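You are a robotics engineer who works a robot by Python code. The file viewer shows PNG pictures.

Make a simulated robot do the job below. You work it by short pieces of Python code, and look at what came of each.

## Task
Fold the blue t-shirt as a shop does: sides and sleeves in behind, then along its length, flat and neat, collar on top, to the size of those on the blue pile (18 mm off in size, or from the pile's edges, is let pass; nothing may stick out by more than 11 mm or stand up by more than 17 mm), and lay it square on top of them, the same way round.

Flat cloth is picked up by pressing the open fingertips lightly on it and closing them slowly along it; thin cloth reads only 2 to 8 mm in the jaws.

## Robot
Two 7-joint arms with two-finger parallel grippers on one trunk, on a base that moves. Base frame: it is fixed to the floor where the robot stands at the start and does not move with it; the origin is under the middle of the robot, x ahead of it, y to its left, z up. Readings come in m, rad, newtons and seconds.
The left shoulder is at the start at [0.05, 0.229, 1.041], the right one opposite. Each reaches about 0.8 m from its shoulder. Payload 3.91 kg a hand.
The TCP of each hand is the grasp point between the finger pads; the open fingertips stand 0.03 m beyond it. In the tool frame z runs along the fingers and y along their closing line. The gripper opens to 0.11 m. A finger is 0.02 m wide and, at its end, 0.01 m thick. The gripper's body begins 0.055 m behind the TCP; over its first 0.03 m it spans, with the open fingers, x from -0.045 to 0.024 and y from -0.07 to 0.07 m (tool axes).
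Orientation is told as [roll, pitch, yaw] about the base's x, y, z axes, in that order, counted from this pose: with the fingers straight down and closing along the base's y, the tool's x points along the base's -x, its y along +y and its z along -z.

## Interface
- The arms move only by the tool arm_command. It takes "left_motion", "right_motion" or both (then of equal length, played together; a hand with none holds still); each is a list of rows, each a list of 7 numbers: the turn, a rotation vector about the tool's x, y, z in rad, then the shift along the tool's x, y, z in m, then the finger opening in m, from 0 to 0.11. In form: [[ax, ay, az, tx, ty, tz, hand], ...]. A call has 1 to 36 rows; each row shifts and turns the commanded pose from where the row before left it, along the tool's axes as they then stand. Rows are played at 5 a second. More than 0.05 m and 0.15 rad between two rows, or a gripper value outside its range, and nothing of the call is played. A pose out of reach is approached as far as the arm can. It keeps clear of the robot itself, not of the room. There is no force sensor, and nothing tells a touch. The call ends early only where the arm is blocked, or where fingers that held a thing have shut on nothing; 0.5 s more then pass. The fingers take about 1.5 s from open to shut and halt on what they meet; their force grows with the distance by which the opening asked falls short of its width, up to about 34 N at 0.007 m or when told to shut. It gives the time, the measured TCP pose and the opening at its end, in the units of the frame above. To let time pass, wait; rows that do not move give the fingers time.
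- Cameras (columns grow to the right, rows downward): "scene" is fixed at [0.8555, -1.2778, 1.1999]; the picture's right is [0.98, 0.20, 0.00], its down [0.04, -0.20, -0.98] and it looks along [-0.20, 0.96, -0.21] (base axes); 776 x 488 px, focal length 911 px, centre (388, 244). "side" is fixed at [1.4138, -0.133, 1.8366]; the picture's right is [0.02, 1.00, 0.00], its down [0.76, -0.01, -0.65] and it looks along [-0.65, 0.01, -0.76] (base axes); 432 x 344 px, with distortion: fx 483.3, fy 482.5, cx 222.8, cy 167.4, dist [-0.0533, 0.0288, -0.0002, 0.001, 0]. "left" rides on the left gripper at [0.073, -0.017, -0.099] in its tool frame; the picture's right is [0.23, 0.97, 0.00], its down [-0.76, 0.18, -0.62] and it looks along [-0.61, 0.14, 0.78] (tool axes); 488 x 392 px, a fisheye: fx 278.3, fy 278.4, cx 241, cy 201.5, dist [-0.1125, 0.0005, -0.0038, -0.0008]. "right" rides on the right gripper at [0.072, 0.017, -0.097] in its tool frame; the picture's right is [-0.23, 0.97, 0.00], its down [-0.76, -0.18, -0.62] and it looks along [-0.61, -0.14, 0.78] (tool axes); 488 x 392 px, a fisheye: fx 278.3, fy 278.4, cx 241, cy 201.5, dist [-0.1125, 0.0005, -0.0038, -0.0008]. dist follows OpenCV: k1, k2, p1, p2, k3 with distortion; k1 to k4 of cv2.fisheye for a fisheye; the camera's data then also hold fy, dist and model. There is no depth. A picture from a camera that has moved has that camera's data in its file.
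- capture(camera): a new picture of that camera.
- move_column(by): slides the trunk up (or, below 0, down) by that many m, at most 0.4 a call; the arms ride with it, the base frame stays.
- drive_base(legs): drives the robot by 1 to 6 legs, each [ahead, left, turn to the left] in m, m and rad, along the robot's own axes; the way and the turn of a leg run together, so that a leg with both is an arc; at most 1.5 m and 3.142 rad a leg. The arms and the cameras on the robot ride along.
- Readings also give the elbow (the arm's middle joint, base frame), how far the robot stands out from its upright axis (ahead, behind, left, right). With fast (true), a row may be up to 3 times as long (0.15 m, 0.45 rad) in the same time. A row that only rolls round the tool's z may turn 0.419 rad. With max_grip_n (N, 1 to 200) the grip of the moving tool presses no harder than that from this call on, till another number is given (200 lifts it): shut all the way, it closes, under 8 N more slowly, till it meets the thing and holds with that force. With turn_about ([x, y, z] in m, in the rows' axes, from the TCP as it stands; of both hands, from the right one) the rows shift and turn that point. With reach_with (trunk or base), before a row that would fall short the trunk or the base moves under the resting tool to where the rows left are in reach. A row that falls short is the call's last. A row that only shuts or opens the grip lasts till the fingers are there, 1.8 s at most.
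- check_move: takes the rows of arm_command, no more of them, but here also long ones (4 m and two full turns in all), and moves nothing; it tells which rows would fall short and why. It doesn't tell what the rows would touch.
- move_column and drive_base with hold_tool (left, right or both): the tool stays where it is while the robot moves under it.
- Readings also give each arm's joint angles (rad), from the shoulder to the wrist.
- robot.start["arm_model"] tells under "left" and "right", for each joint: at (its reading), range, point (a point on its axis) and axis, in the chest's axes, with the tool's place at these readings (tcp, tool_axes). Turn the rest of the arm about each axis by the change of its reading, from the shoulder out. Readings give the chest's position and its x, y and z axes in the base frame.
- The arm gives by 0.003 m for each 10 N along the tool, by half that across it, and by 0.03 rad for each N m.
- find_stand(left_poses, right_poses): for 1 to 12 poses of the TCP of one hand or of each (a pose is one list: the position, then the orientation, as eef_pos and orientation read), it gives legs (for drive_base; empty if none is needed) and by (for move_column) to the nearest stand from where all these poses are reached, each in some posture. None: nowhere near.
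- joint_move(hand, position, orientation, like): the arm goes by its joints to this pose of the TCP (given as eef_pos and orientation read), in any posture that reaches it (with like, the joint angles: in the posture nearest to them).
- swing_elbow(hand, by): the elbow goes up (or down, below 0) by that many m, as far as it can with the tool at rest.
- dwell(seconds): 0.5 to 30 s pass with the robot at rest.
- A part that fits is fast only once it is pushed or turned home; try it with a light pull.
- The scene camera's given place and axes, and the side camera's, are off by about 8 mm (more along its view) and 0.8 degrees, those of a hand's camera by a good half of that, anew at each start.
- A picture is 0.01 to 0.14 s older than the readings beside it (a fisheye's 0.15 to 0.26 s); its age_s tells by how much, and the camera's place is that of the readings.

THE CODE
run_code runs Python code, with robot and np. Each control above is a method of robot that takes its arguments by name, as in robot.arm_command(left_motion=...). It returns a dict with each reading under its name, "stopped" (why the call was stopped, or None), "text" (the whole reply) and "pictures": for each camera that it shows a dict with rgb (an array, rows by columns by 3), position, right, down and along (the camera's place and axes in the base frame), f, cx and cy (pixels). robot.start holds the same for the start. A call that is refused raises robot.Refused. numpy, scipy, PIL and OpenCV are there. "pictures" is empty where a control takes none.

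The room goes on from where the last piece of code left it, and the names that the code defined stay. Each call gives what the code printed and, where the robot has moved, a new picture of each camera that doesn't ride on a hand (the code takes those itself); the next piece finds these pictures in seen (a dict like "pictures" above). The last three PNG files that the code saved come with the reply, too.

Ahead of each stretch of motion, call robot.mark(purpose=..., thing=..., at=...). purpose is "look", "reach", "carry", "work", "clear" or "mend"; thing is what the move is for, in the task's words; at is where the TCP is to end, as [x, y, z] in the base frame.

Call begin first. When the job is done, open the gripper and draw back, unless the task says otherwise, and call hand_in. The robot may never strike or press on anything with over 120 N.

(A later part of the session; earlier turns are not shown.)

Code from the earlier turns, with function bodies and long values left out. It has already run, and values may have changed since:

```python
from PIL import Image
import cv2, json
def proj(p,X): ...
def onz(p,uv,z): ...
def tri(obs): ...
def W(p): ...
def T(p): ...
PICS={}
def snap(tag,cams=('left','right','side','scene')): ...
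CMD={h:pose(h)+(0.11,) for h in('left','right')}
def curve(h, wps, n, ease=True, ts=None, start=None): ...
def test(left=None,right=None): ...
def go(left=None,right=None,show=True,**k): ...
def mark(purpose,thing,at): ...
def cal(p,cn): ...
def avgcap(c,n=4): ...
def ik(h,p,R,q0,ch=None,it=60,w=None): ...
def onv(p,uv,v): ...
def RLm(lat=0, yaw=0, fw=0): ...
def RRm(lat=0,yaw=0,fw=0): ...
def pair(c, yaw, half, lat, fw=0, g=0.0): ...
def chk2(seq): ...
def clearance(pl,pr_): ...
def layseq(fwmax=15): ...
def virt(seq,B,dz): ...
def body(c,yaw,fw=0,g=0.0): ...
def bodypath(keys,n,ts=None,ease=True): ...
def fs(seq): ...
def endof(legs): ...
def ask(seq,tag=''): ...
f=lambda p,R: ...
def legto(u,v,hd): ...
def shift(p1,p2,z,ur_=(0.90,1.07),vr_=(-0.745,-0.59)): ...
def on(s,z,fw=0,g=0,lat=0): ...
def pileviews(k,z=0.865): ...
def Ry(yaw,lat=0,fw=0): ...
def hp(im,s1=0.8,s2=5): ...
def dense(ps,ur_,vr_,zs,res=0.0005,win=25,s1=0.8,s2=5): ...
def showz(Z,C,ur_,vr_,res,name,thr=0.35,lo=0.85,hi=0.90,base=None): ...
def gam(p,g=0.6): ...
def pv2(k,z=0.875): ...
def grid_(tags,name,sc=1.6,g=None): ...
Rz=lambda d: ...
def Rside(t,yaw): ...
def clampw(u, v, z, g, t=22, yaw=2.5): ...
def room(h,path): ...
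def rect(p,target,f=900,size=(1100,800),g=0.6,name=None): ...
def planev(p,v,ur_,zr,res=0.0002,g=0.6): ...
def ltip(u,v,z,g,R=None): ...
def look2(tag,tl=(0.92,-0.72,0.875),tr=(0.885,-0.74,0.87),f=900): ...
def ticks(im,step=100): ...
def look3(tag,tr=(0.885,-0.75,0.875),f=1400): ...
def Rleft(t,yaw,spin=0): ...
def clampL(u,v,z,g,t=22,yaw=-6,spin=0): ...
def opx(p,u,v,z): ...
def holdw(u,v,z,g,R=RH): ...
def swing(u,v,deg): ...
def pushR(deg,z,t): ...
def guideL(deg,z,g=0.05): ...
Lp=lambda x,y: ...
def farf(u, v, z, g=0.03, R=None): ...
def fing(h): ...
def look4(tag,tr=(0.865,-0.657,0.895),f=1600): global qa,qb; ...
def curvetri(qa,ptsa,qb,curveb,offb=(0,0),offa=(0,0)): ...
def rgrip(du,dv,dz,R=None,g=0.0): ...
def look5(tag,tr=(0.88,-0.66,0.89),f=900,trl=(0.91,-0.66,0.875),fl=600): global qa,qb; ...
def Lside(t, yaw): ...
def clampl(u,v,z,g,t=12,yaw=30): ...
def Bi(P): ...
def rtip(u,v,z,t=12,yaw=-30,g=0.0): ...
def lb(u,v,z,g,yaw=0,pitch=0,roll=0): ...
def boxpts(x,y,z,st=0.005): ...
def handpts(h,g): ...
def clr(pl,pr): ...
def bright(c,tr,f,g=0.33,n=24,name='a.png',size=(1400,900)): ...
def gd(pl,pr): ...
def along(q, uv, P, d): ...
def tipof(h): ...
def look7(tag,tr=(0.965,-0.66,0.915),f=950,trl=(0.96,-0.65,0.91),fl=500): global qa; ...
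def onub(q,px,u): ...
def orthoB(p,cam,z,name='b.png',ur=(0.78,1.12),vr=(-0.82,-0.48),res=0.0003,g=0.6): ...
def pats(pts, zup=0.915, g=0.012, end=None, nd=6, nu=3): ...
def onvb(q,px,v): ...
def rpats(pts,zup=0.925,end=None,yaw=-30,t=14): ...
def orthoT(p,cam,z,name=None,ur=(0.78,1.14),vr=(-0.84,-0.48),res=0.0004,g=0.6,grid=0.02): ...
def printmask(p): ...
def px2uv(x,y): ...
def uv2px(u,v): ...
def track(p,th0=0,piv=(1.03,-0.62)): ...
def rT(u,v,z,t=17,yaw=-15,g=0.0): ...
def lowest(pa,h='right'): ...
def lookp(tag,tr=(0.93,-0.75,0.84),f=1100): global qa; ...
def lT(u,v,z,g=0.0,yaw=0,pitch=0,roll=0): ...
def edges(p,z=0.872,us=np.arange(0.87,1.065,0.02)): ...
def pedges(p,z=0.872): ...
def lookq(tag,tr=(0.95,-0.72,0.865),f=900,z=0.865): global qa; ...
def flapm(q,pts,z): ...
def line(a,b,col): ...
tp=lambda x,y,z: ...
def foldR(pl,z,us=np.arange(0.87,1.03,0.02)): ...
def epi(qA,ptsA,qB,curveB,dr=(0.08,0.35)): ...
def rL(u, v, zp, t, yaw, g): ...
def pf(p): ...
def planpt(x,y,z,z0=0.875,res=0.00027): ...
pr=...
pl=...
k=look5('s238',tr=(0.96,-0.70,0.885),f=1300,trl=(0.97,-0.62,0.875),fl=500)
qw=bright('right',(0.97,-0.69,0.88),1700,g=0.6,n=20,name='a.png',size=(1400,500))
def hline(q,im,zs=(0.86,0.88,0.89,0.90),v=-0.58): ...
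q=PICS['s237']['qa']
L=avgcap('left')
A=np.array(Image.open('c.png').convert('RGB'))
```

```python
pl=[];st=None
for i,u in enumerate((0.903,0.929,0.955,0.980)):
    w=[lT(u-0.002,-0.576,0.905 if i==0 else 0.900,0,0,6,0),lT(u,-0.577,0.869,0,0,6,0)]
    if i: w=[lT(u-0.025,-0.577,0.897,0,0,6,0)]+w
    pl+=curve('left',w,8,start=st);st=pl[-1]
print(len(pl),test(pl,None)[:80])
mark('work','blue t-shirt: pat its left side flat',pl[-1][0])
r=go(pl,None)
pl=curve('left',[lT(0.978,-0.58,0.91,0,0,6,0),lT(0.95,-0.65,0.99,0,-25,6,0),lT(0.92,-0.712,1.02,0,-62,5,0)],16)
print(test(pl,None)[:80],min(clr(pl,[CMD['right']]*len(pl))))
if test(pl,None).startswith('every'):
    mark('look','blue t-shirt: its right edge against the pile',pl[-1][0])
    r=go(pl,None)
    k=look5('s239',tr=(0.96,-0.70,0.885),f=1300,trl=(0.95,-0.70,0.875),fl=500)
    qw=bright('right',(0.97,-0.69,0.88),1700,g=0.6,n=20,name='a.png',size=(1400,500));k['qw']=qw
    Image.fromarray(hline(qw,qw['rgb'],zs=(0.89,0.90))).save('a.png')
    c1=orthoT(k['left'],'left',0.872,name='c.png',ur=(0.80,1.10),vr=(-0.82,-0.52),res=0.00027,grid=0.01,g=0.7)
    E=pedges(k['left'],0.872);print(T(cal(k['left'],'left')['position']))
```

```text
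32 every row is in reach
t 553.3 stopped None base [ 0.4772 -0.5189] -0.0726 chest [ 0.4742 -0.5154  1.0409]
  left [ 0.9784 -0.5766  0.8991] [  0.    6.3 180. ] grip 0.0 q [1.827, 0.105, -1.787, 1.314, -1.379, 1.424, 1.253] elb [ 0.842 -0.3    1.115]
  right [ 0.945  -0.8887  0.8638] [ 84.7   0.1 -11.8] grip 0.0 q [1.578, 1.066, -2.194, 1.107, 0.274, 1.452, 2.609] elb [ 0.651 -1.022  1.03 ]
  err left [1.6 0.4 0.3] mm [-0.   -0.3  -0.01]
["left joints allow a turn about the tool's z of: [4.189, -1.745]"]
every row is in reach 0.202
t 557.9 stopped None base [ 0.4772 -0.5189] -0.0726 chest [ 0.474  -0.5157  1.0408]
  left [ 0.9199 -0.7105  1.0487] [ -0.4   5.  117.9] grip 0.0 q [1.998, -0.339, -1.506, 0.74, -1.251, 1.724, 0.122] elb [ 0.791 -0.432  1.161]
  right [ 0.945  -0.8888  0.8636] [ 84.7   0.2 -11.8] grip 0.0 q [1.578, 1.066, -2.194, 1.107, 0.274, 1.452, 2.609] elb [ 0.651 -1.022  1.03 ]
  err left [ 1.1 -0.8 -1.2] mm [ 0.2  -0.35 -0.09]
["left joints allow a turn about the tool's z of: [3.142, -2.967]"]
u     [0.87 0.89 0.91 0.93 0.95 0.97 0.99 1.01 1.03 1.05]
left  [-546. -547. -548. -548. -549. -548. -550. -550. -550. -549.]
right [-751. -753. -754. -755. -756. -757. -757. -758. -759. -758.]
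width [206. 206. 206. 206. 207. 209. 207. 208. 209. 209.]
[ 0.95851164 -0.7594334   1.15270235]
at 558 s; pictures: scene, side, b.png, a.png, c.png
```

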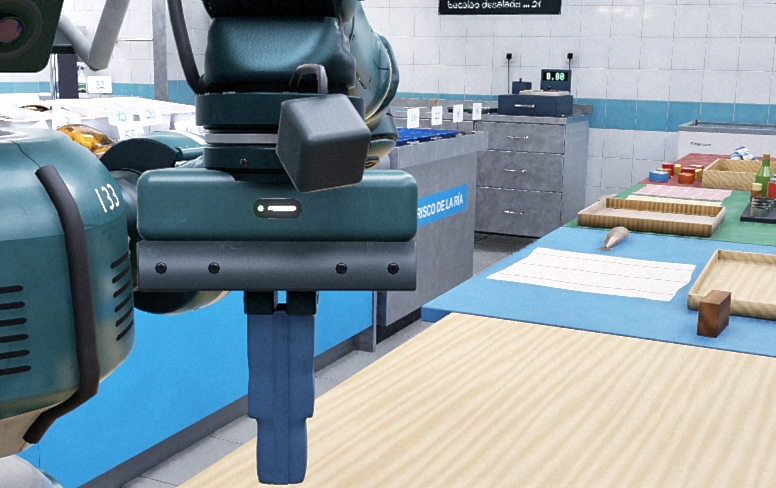

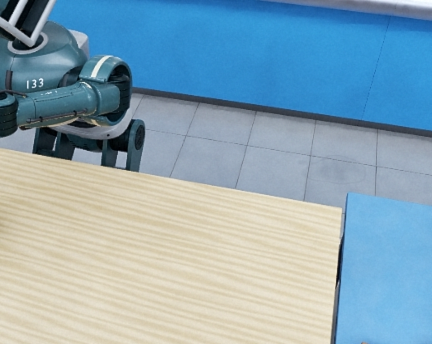

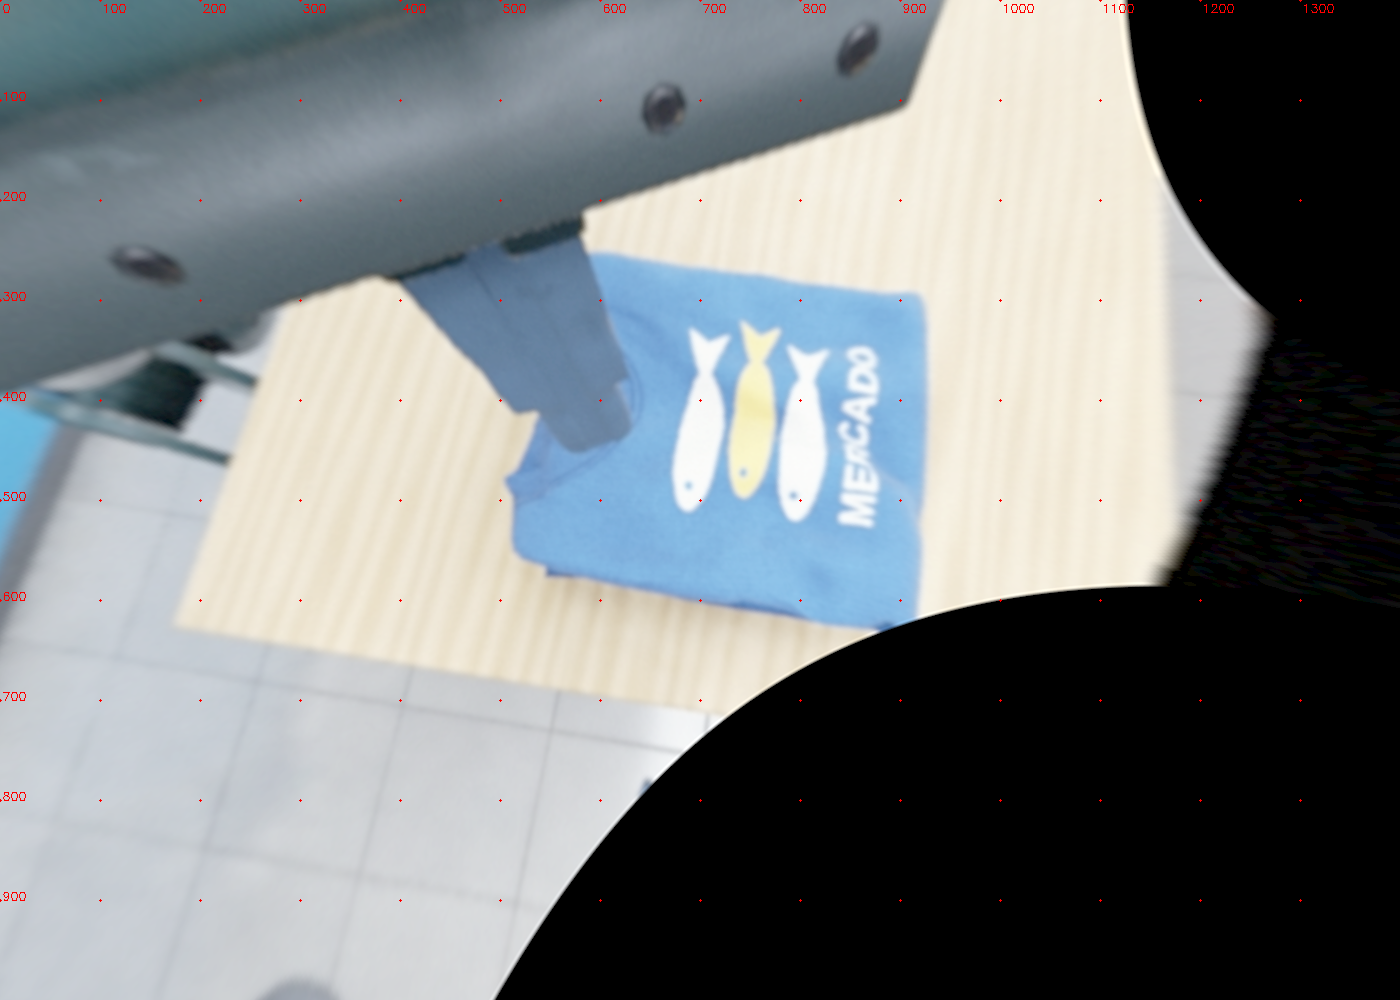

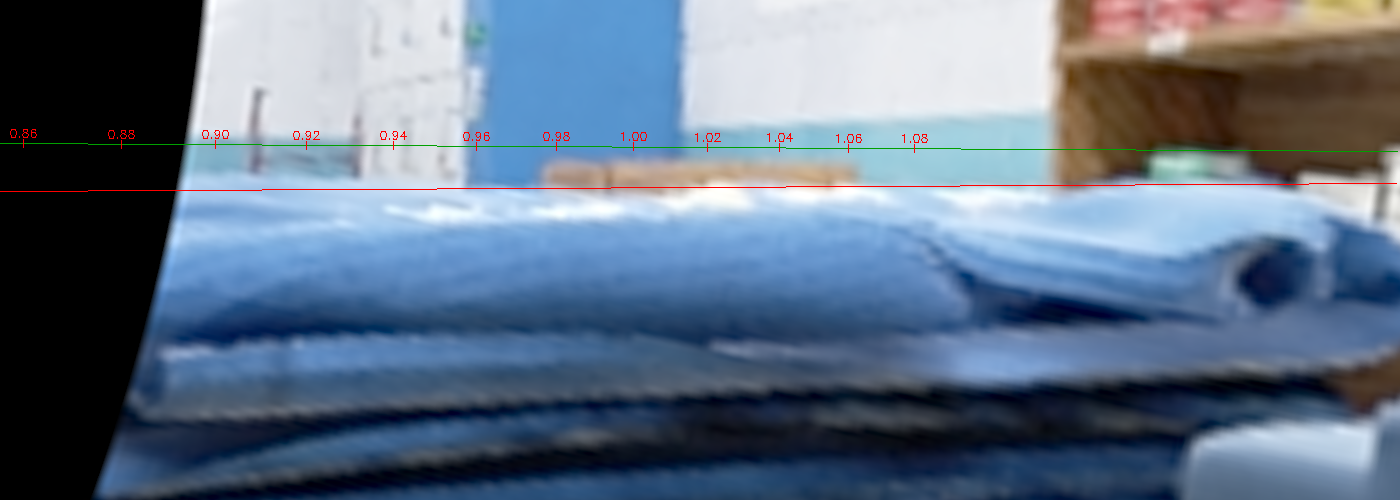

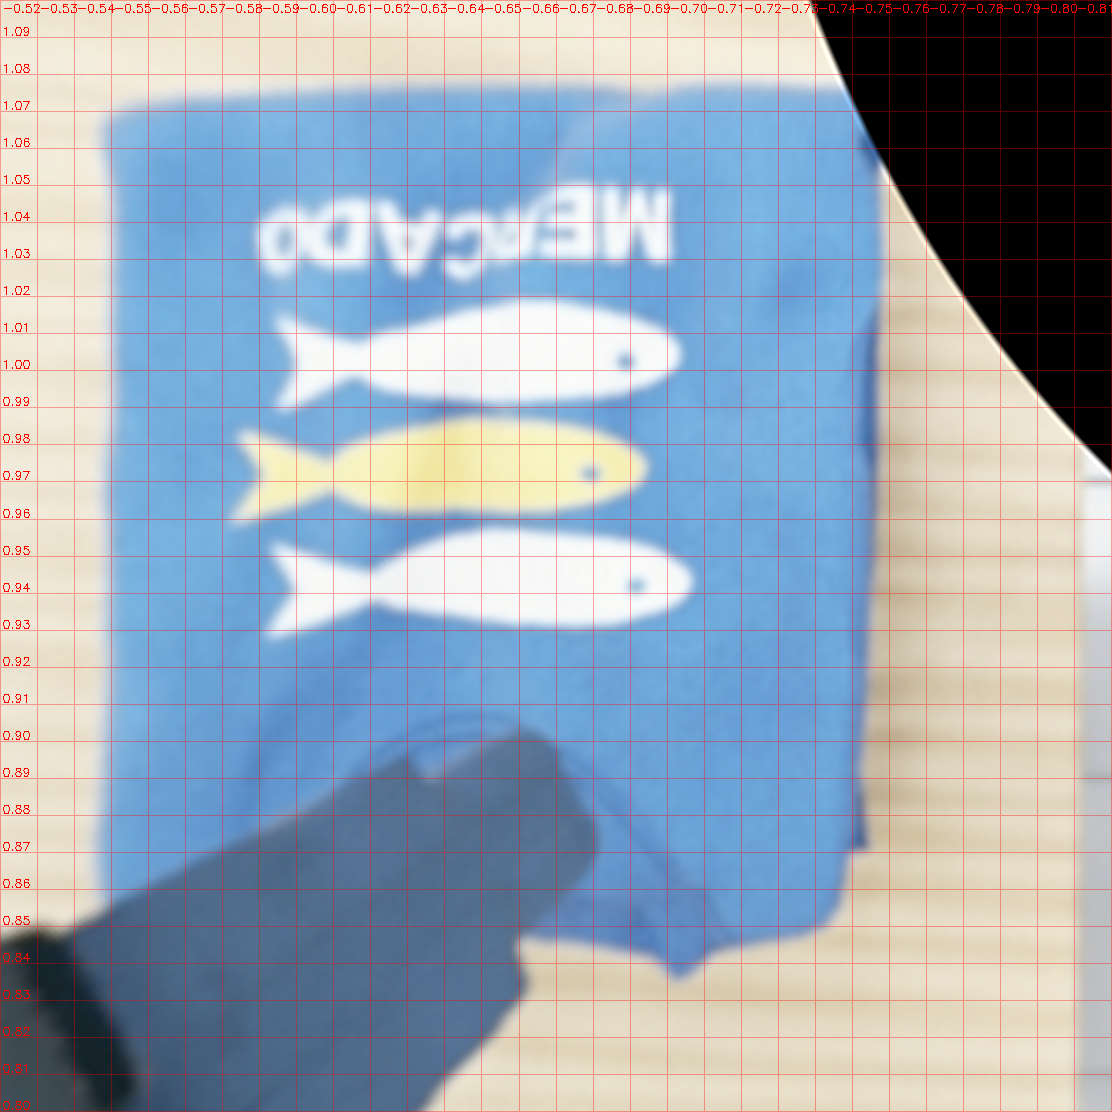

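```python
pl=curve('left',[lT(0.96,-0.60,0.94,0.11,-88,0,0),lT(0.964,-0.590,0.897,0.11,-90,0,0)],13)
print(test(pl,None)[:120],min(clr(pl,[CMD['right']]*len(pl))))
a=pl[-1];print([(a[0]+a[1]@np.array([0,s*0.06,0.03])).round(3) for s in (-1,1)])
pl2=curve('left',[lT(0.964,-0.590,0.869,0.11,-90,0,0)],4,start=pl[-1]);print(test(pl+pl2,None)[:120])
if test(pl+pl2,None).startswith('every'):
    mark('work','blue t-shirt: even up its left shoulder',pl2[-1][0])
    r=go(pl+pl2,None)
    k=look5('s240',tr=(0.96,-0.70,0.885),f=1300,trl=(0.94,-0.60,0.875),fl=420)
    c1=orthoT(k['left'],'left',0.872,name='c.png',ur=(0.80,1.10),vr=(-0.78,-0.52),res=0.0003,grid=0.01,g=0.7)
```

```text
every row is in reach 0.205
[array([ 1.024, -0.59 ,  0.897]), array([ 0.904, -0.59 ,  0.897])]
every row is in reach
t 561.6 stopped None base [ 0.4772 -0.5189] -0.0726 chest [ 0.4737 -0.5157  1.0403]
  left [ 0.9655 -0.5898  0.8998] [ 0.  -0.1 89.9] grip 0.1099 q [1.74, 0.063, -1.66, 1.227, -1.388, 1.557, -0.344] elb [ 0.847 -0.315  1.091]
  right [ 0.9449 -0.8887  0.8638] [ 84.7   0.1 -11.8] grip 0.0 q [1.58, 1.068, -2.194, 1.108, 0.272, 1.452, 2.611] elb [ 0.65  -1.023  1.03 ]
  err left [1.5 0.2 0.8] mm [ 0.11 -0.   -0.08]
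["left joints allow a turn about the tool's z of: [2.618, -3.665]"]
at 566 s; pictures: scene, side, a.png, b.png, c.png
```

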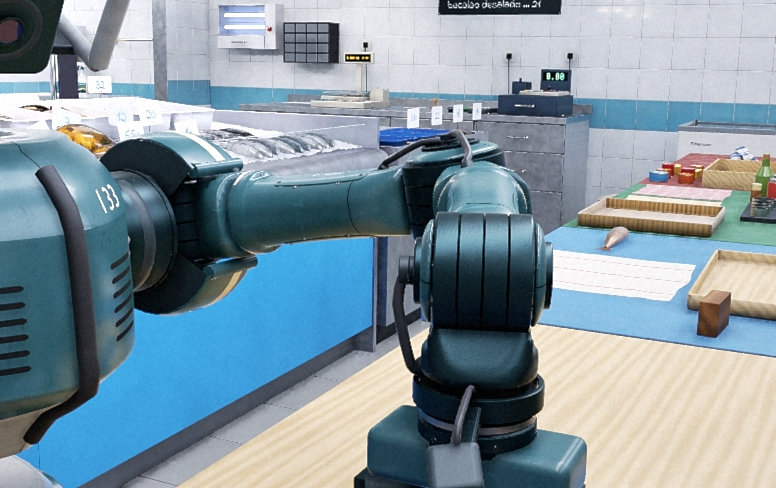

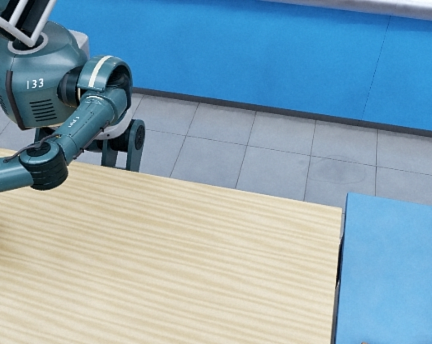

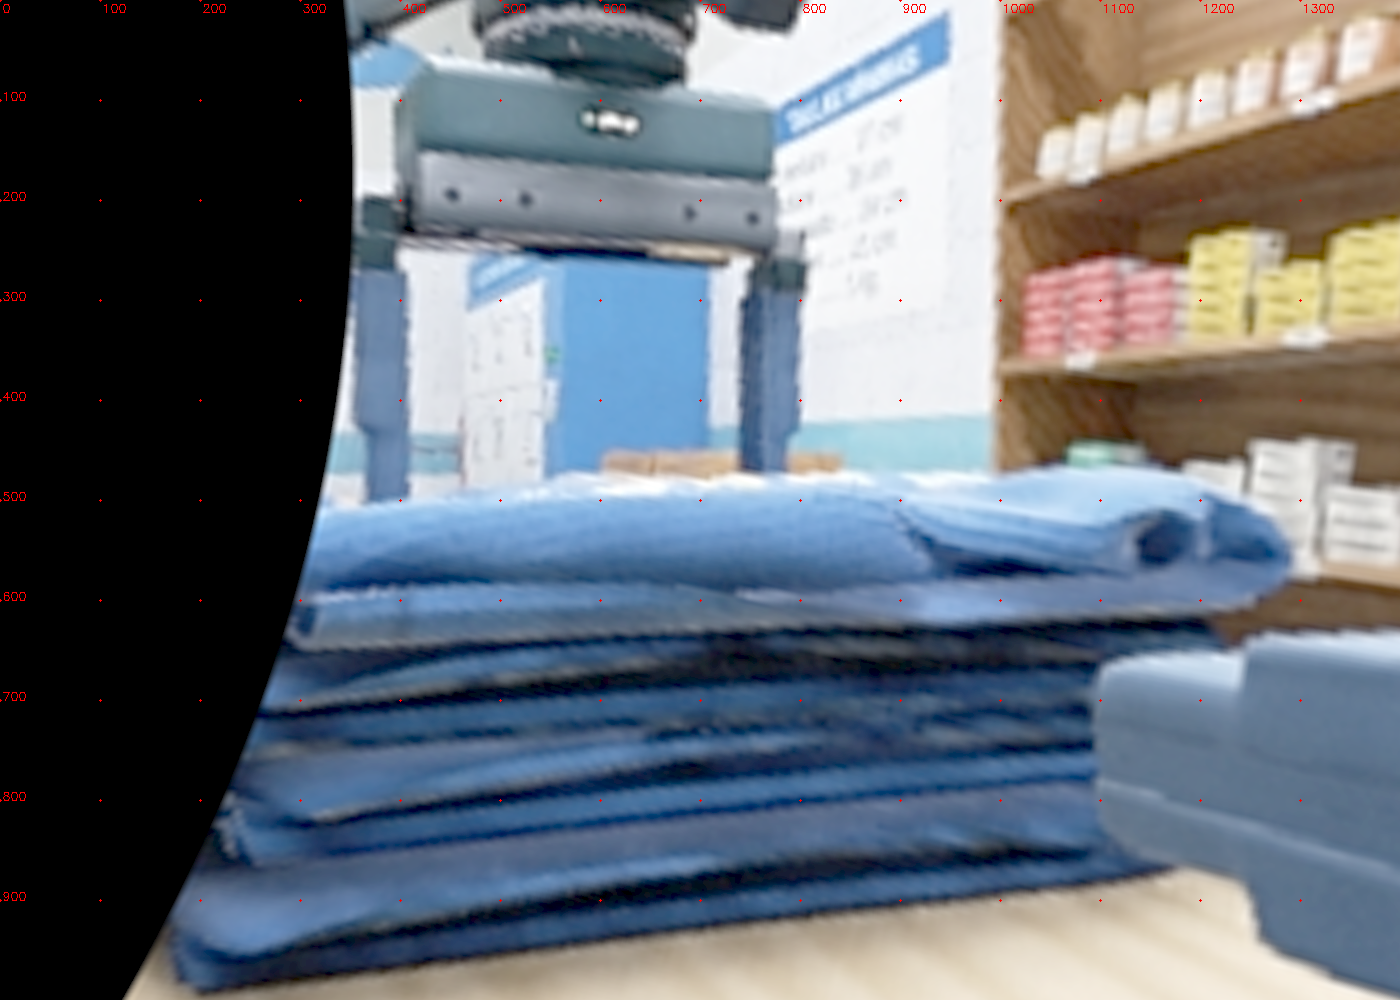

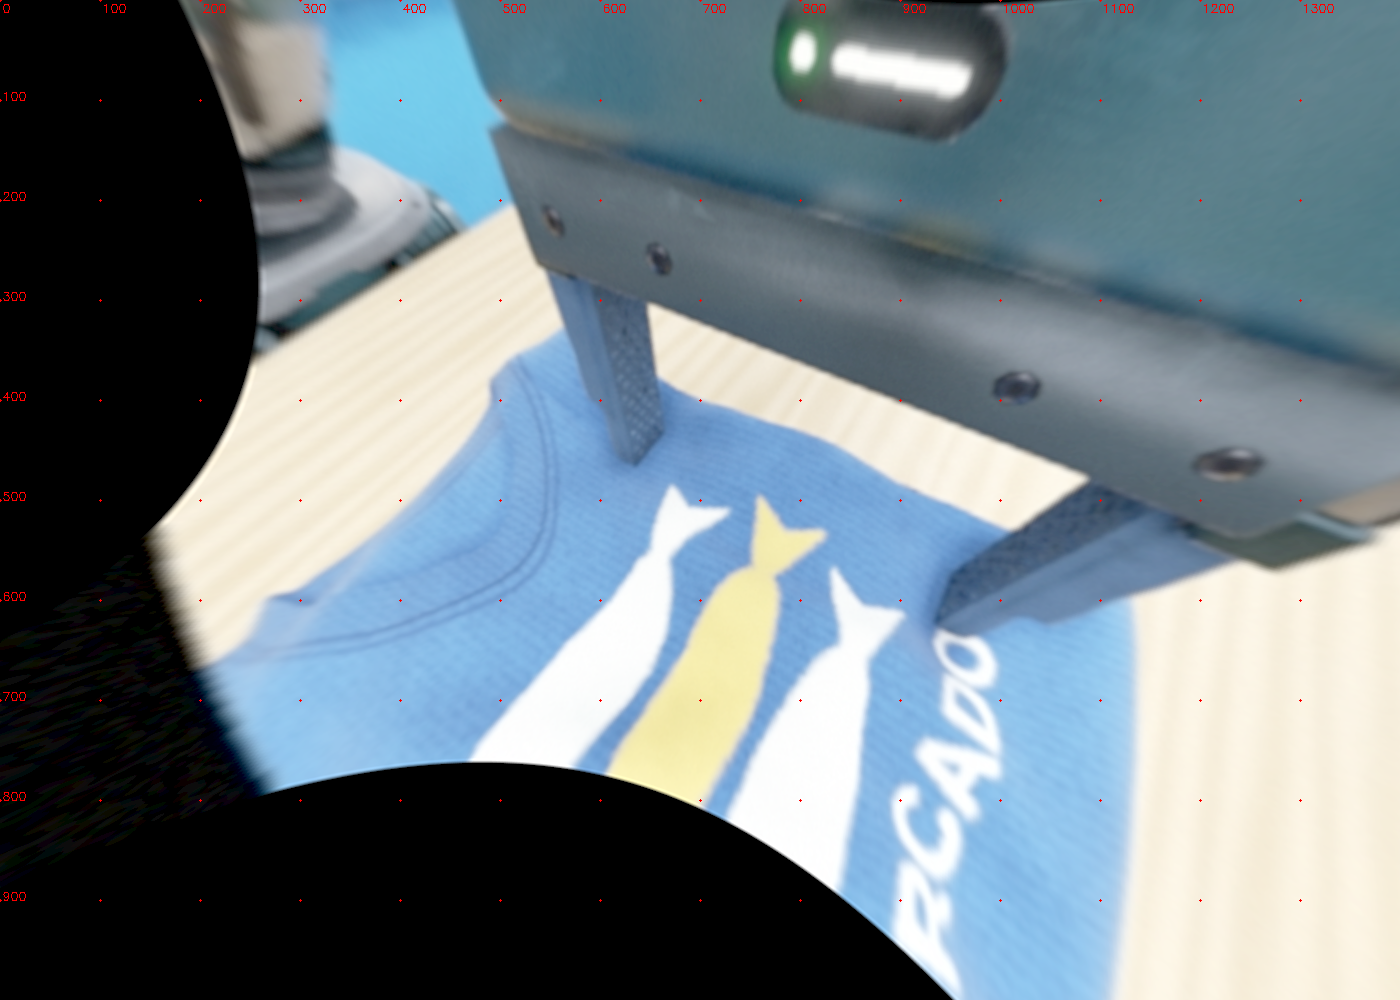

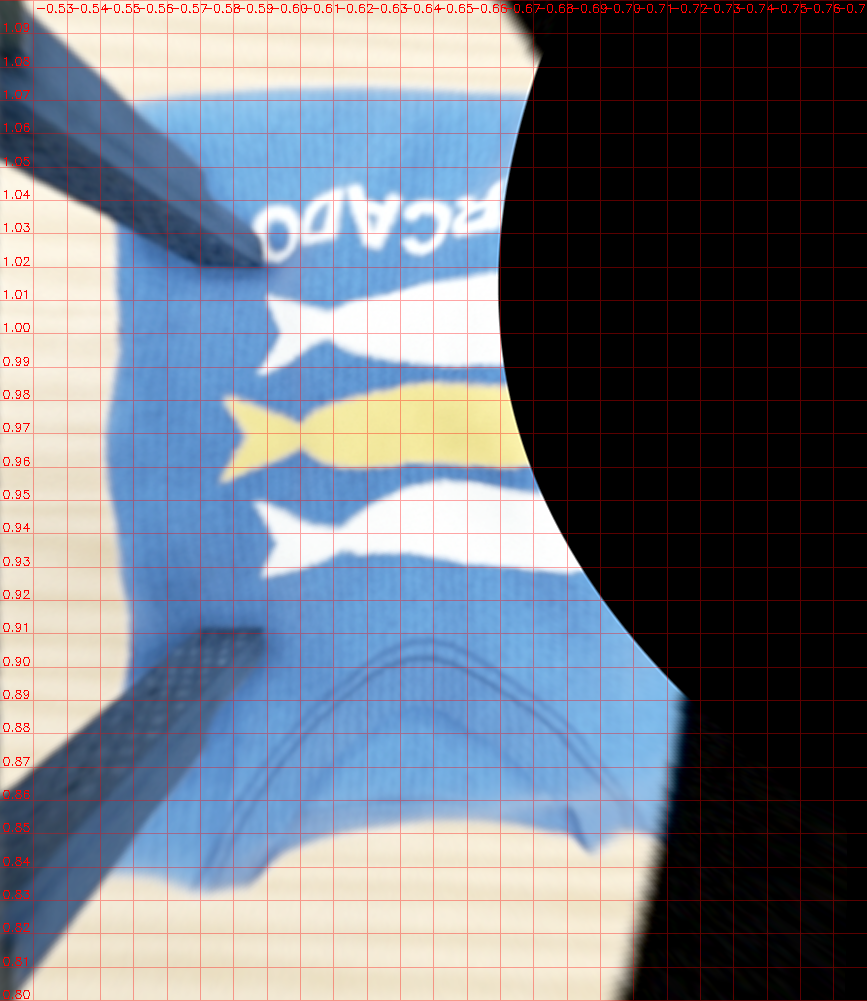

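```python
pl=curve('left',[lT(0.9725,-0.590,0.869,0.11,-90,0,0)],4)
r=go(pl,None)
L=avgcap('left');c1=orthoT(L,'left',0.872,name='b.png',ur=(0.80,1.10),vr=(-0.78,-0.52),res=0.0003,grid=0.01,g=0.7)
pl=curve('left',[lT(0.972,-0.591,0.912,0.11,-90,0,0),lT(0.955,-0.63,1.0,0.11,-45,6,0),lT(0.935,-0.652,1.05,0.11,0,13,0)],18)
print(test(pl,None)[:120],min(clr(pl,[CMD['right']]*len(pl))))
mark('clear','blue t-shirt',pl[-1][0])
r=go(pl,None)
k=snap('s241',());k['left']=avgcap('left');k['right']=avgcap('right')
qw=bright('right',(0.97,-0.69,0.88),1700,g=0.6,n=20,name='a.png',size=(1400,500));k['qw']=qw
Image.fromarray(hline(qw,qw['rgb'],zs=(0.89,0.90))).save('a.png')
c1=orthoT(k['left'],'left',0.872,name='c.png',ur=(0.80,1.10),vr=(-0.82,-0.52),res=0.00027,grid=0.01,g=0.7)
E=pedges(k['left'],0.872);print(T(cal(k['left'],'left')['position']))
```

```text
t 570.9 stopped None base [ 0.4772 -0.5189] -0.0726 chest [ 0.4738 -0.5154  1.0403]
  left [ 0.9742 -0.5904  0.8998] [ 0.1 -0.1 89.8] grip 0.1099 q [1.735, 0.049, -1.66, 1.176, -1.388, 1.564, -0.379] elb [ 0.847 -0.319  1.089]
  right [ 0.9448 -0.8888  0.8638] [ 84.7   0.1 -11.8] grip 0.0 q [1.58, 1.068, -2.194, 1.108, 0.272, 1.452, 2.611] elb [ 0.65  -1.023  1.03 ]
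  err left [ 1.7 -0.4  0.8] mm [ 0.11  0.11 -0.2 ]
["left joints allow a turn about the tool's z of: [2.618, -3.665]"]
every row is in reach 0.21
t 577.7 stopped None base [ 0.4772 -0.5189] -0.0726 chest [ 0.4741 -0.5155  1.0403]
  left [ 0.929  -0.6529  1.0782] [ 1.000e-01  1.320e+01 -1.799e+02] grip 0.1099 q [2.138, -0.141, -1.611, 1.056, -1.243, 1.674, 1.279] elb [ 0.793 -0.373  1.203]
  right [ 0.9451 -0.8887  0.8635] [ 84.7   0.2 -11.8] grip 0.0 q [1.58, 1.068, -2.194, 1.108, 0.272, 1.452, 2.611] elb [ 0.65  -1.023  1.03 ]
  err left [ 0.7 -0.9 -1. ] mm [-0.11 -0.18  0.08]
["left joints allow a turn about the tool's z of: [4.189, -1.745]"]
u     [0.87 0.89 0.91 0.93 0.95 0.97 0.99 1.01 1.03 1.05]
left  [-553. -553. -552. -552. -550. -550. -550. -550. -553. -552.]
right [-753. -755. -757. -757. -757. -756. -754. -755. -760. -758.]
width [200. 202. 204. 206. 207. 207. 204. 205. 208. 206.]
[ 0.97518736 -0.63993844  1.18994905]
at 578 s; pictures: scene, side, b.png, a.png, c.png
```

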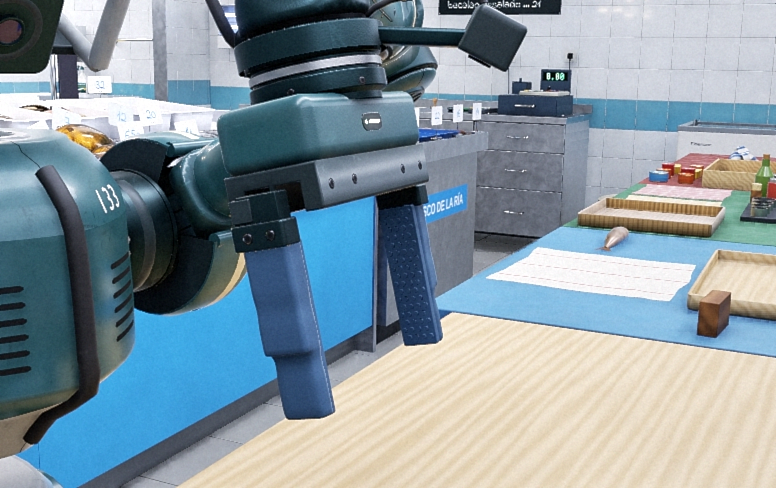

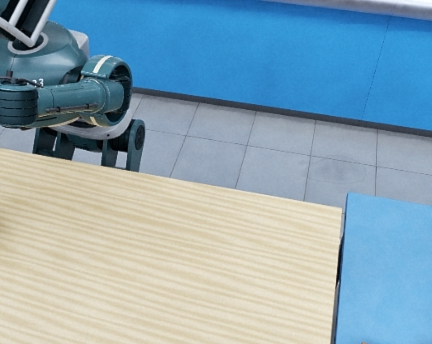

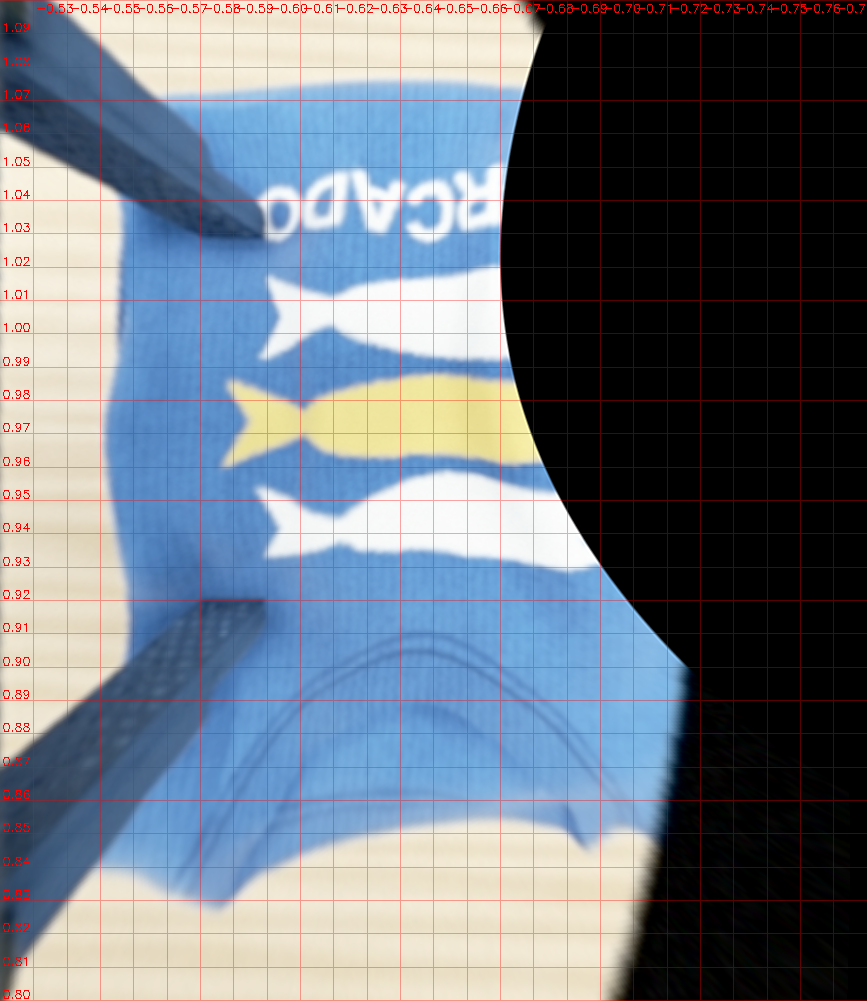

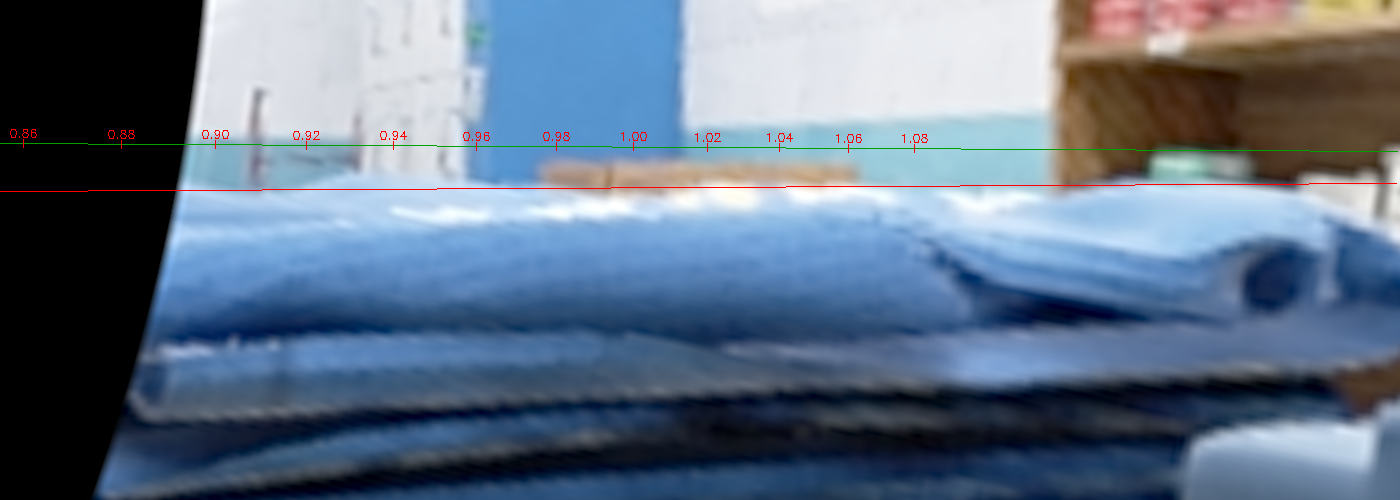

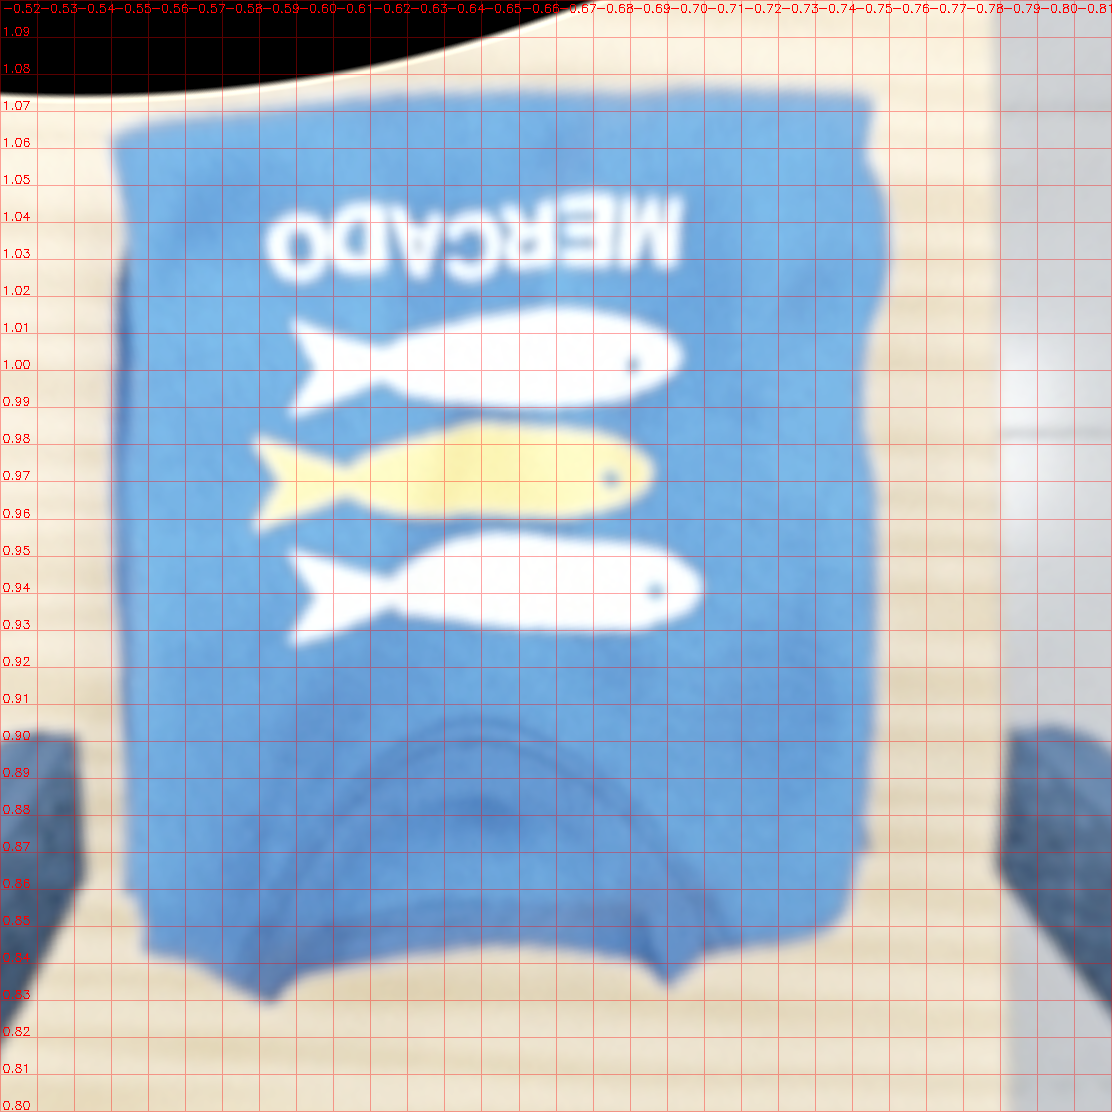

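```python
pr=curve('right',[rT(0.875,-0.825,0.872,6,-3,0.0)],8)
print(test(None,pr)[:160],lowest(pr))
if test(None,pr).startswith('every'):
    mark('look','blue t-shirt: its collar end against the pile',pr[-1][0])
    r=go(None,pr)
    k=snap('s242',());k['left']=avgcap('left');k['right']=avgcap('right')
    qn=bright('right',(0.865,-0.66,0.855),2400,g=0.5,n=30,name='a.png',size=(1400,900));k['qn']=qn
    qw=bright('right',(0.94,-0.68,0.87),1300,g=0.55,n=20,name='b.png',size=(1400,700));k['qw']=qw
    print(T(qn['position']))
```

```text
every row is in reach [None, None, None, None, None, 0.86, 0.861, 0.862]
t 579.8 stopped None base [ 0.4772 -0.5189] -0.0726 chest [ 0.4741 -0.5155  1.0403]
  left [ 0.929  -0.6527  1.0784] [1.00e-01 1.31e+01 1.80e+02] grip 0.1099 q [2.138, -0.14, -1.611, 1.056, -1.243, 1.674, 1.276] elb [ 0.793 -0.373  1.203]
  right [ 0.8741 -0.8542  0.8757] [84.1  0.1 -3. ] grip 0.0 q [1.686, 1.239, -2.21, 1.436, 0.094, 1.407, 2.635] elb [ 0.601 -1.044  1.042]
  err right [0.6 0.6 0.6] mm [ 0.11  0.05 -0.02]
["right joints allow a turn about the tool's z of: [0.349, -5.934]"]
[ 0.79032725 -0.95085959  0.90838614]
at 580 s; pictures: scene, side, a.png, b.png
```

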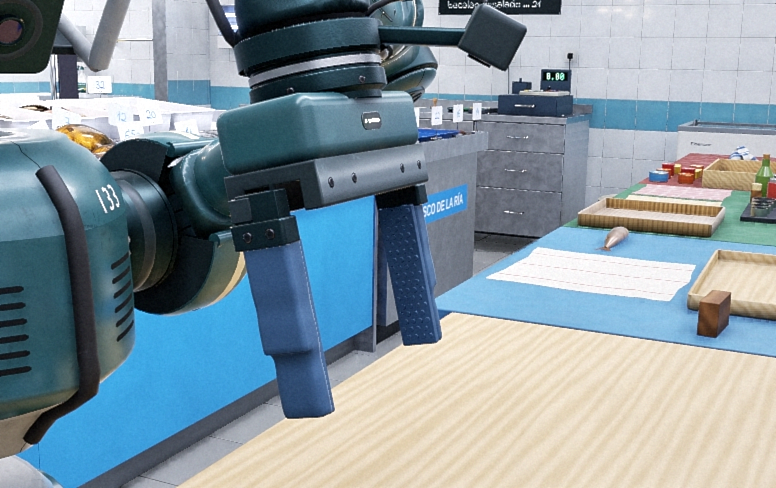

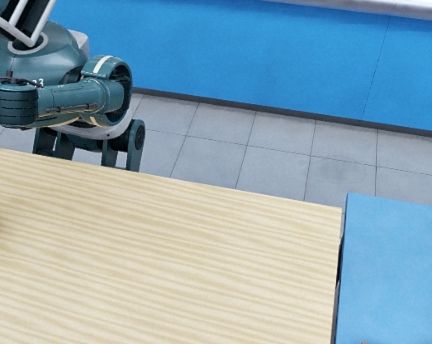

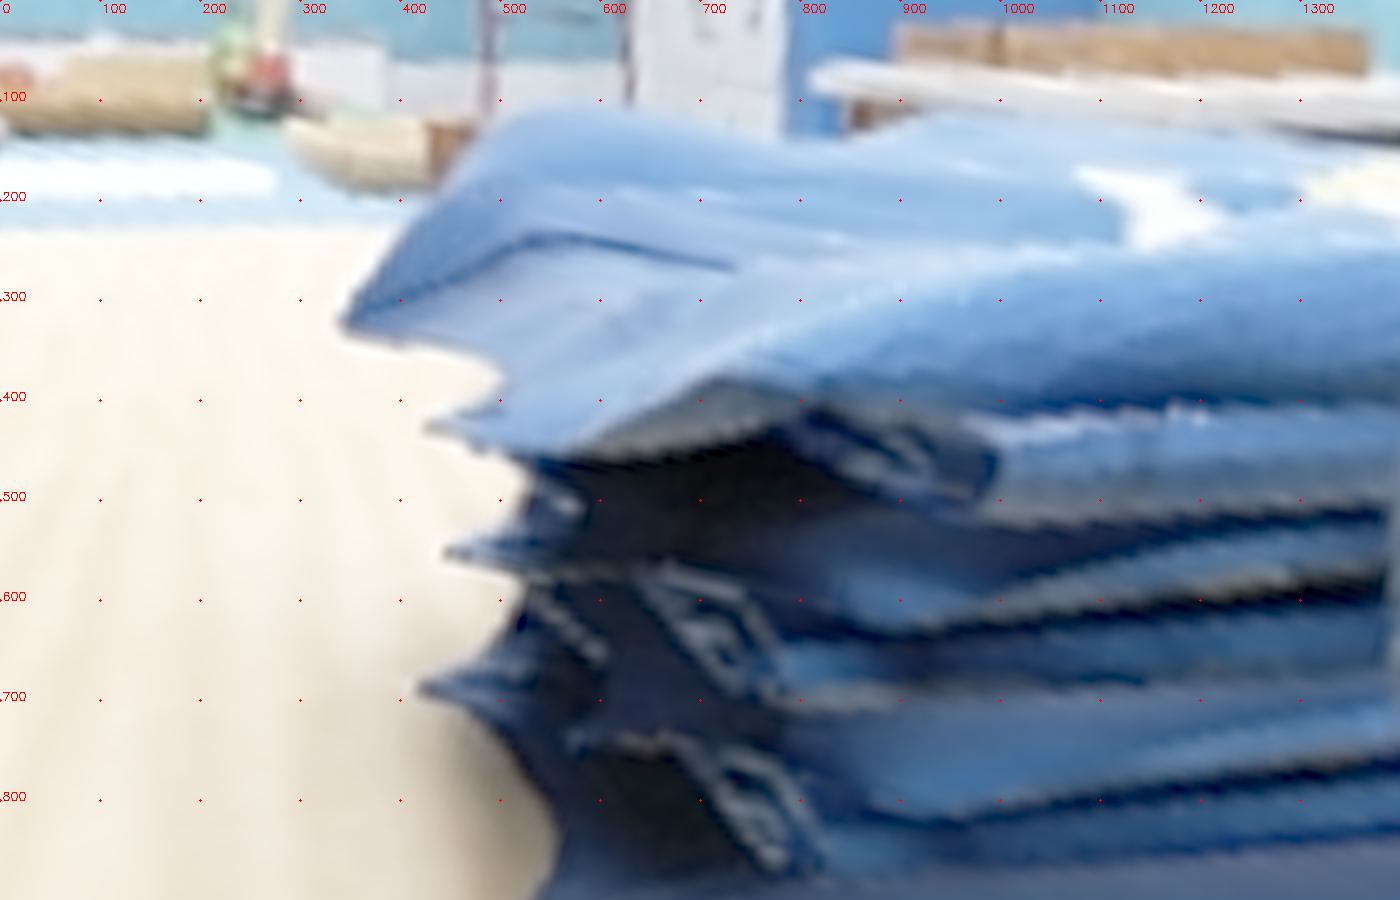

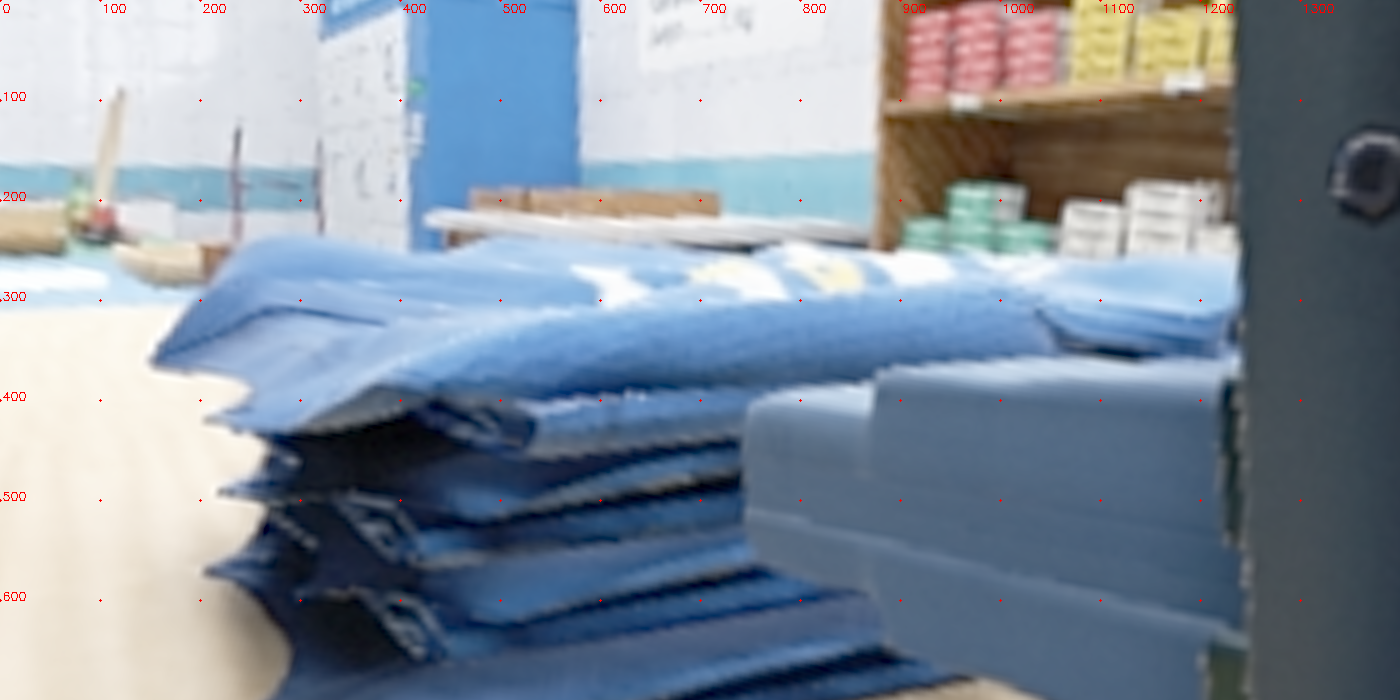

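```python
for nm,px,vs in [('my left tip',(338,322),(-0.59,)),('top box L tip',(425,428),(-0.591,)),('mid L',(445,553),(-0.587,)),('bottom L',(415,688),(-0.594,)),('my right tip?',(520,455),(-0.70,)),('my right tip?2',(560,457),(-0.70,)),('top R tip?',(570,575),(-0.6985,)),('mid R',(565,742),(-0.693,)),('L shoulder top',(570,106),(-0.56,-0.575,-0.59)),('ridge',(970,113),(-0.57,-0.58,-0.60)),('dip',(820,140),(-0.57,)),('hem corner',(990,480),(-0.753,))]:
    print(nm,[onv(qn,px,v).round(4).ravel().tolist() for v in vs])
for px in [(795,241),(700,256),(900,254),(1150,254),(520,238),(290,236)]:
    print(px,[onv(qw,px,v).round(3).ravel().tolist() for v in (-0.58,-0.66,-0.73)])
Lc=cal(k['left'],'left')
X,e=tri([(qn,np.array([338,322.])),(Lc,proj(Lc,W(np.array([1.10-1003*0.00027,-0.52-270*0.00027,0.872]))).ravel())]);print('tri left tip',T(X),e)
X,e=tri([(qn,np.array([530,456.])),(Lc,proj(Lc,W(np.array([1.10-986*0.00027,-0.52-668*0.00027,0.872]))).ravel())]);print('tri right tip',T(X),e)
```

```text
my left tip [[0.8268, -0.59, 0.8642]]
top box L tip [[0.8394, -0.591, 0.8477]]
mid L [[0.8427, -0.587, 0.8271]]
bottom L [[0.8367, -0.594, 0.8077]]
my right tip? [[0.8347, -0.7, 0.8627]]
my right tip?2 [[0.8391, -0.7, 0.8623]]
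top R tip? [[0.8404, -0.6985, 0.8488]]
mid R [[0.8407, -0.693, 0.8281]]
L shoulder top [[0.8686, -0.56, 0.895], [0.8656, -0.575, 0.8955], [0.8626, -0.59, 0.896]]
ridge [[0.9347, -0.57, 0.8936], [0.9309, -0.58, 0.894], [0.9233, -0.6, 0.8948]]
dip [[0.9085, -0.57, 0.8895]]
hem corner [[0.8679, -0.753, 0.8682]]
(795, 241) [[1.032, -0.58, 0.891], [0.98, -0.66, 0.895], [0.934, -0.73, 0.898]]
(700, 256) [[0.995, -0.58, 0.887], [0.951, -0.66, 0.891], [0.912, -0.73, 0.895]]
(900, 254) [[1.077, -0.58, 0.885], [1.015, -0.66, 0.89], [0.961, -0.73, 0.895]]
(1150, 254) [[1.202, -0.58, 0.882], [1.113, -0.66, 0.888], [1.036, -0.73, 0.893]]
(520, 238) [[0.933, -0.58, 0.894], [0.902, -0.66, 0.897], [0.875, -0.73, 0.9]]
(290, 236) [[0.866, -0.58, 0.895], [0.849, -0.66, 0.898], [0.835, -0.73, 0.901]]
tri left tip [ 0.82622818 -0.5918917   0.86459316] [array([-2.5, -1.1]), array([ 0.1, -0.3])]
tri right tip [ 0.83296598 -0.702305    0.86398046] [array([-22.8,  -8.6]), array([ 0.8, -1.8])]
at 580 s; pictures: none, as the robot has not moved
```

```python
pl=curve('left',[lT(0.875,-0.585,0.93,0.0,0,2,0),lT(0.870,-0.580,0.902,0.0,0,2,0),lT(0.873,-0.580,0.8665,0.0,0,2,0)],16,ts=np.array([0,0.66,0.8,1]))
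pl+=curve('left',[lT(0.885,-0.580,0.8665,0.0,0,2,0)],5,start=pl[-1])
print(test(pl,None)[:160],min(clr(pl,[CMD['right']]*len(pl))))
if test(pl,None).startswith('every'):
    mark('work','blue t-shirt: smooth its left shoulder',pl[-1][0])
    r=go(pl,None)
    qn1=bright('right',(0.865,-0.66,0.855),2400,g=0.5,n=16,name='b.png',size=(1400,600))
    pl=curve('left',[lT(0.888,-0.580,0.899,0,0,3,0),lT(0.926,-0.582,0.902,0,0,5,0),lT(0.931,-0.582,0.868,0,0,5,0)],10)
    pl+=curve('left',[lT(0.935,-0.582,0.868,0,0,5,0)],2,ease=False,start=pl[-1])
    pl+=curve('left',[lT(0.936,-0.584,0.91,0,0,5,0),lT(0.935,-0.652,1.05,0.11,0,13,0)],13,start=pl[-1])
    print(test(pl,None)[:100])
    r=go(pl,None)
    k=snap('s243',());k['left']=avgcap('left');k['right']=avgcap('right')
    qn=bright('right',(0.865,-0.66,0.855),2400,g=0.5,n=30,name='a.png',size=(1400,900));k['qn']=qn
    c1=orthoT(k['left'],'left',0.872,name='c.png',ur=(0.80,1.10),vr=(-0.82,-0.52),res=0.00027,grid=0.01,g=0.7)
    E=pedges(k['left'],0.872)
```

```text
every row is in reach 0.187
t 584.3 stopped None base [ 0.4772 -0.5189] -0.0726 chest [ 0.474  -0.5153  1.0409]
  left [ 0.8844 -0.5808  0.8971] [ -0.2   2.2 179.8] grip 0.0 q [1.878, 0.148, -1.773, 1.634, -1.312, 1.405, 1.506] elb [ 0.839 -0.287  1.131]
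  right [ 0.8738 -0.8544  0.876 ] [84.1  0.1 -3.1] grip 0.0 q [1.684, 1.237, -2.21, 1.435, 0.096, 1.407, 2.634] elb [ 0.602 -1.044  1.042]
  err left [ 0.4 -0.8  0.6] mm [ 0.17 -0.23 -0.18]
["left joints allow a turn about the tool's z of: [4.538, -1.571]"]
every row is in reach
t 589.8 stopped None base [ 0.4772 -0.5189] -0.0726 chest [ 0.4744 -0.5154  1.0408]
  left [ 0.9295 -0.6523  1.0785] [   0.    13.2 -179.9] grip 0.1099 q [2.135, -0.14, -1.609, 1.056, -1.246, 1.677, 1.279] elb [ 0.793 -0.373  1.203]
  right [ 0.8742 -0.8544  0.8758] [84.1  0.1 -3.1] grip 0.0 q [1.684, 1.237, -2.21, 1.435, 0.096, 1.407, 2.634] elb [ 0.602 -1.044  1.042]
  err left [ 1.2 -0.3 -0.7] mm [ 0.   -0.18  0.1 ]
["left joints allow a turn about the tool's z of: [4.189, -1.745]"]
u     [0.87 0.89 0.91 0.93 0.95 0.97 0.99 1.01 1.03 1.05]
left  [-549. -549. -549. -549. -549. -548. -548. -550. -551. -552.]
right [-751. -752. -755. -755. -756. -755. -752. -754. -760. -758.]
width [202. 203. 206. 206. 207. 208. 204. 204. 209. 206.]
at 590 s; pictures: scene, side, b.png, a.png, c.png
```

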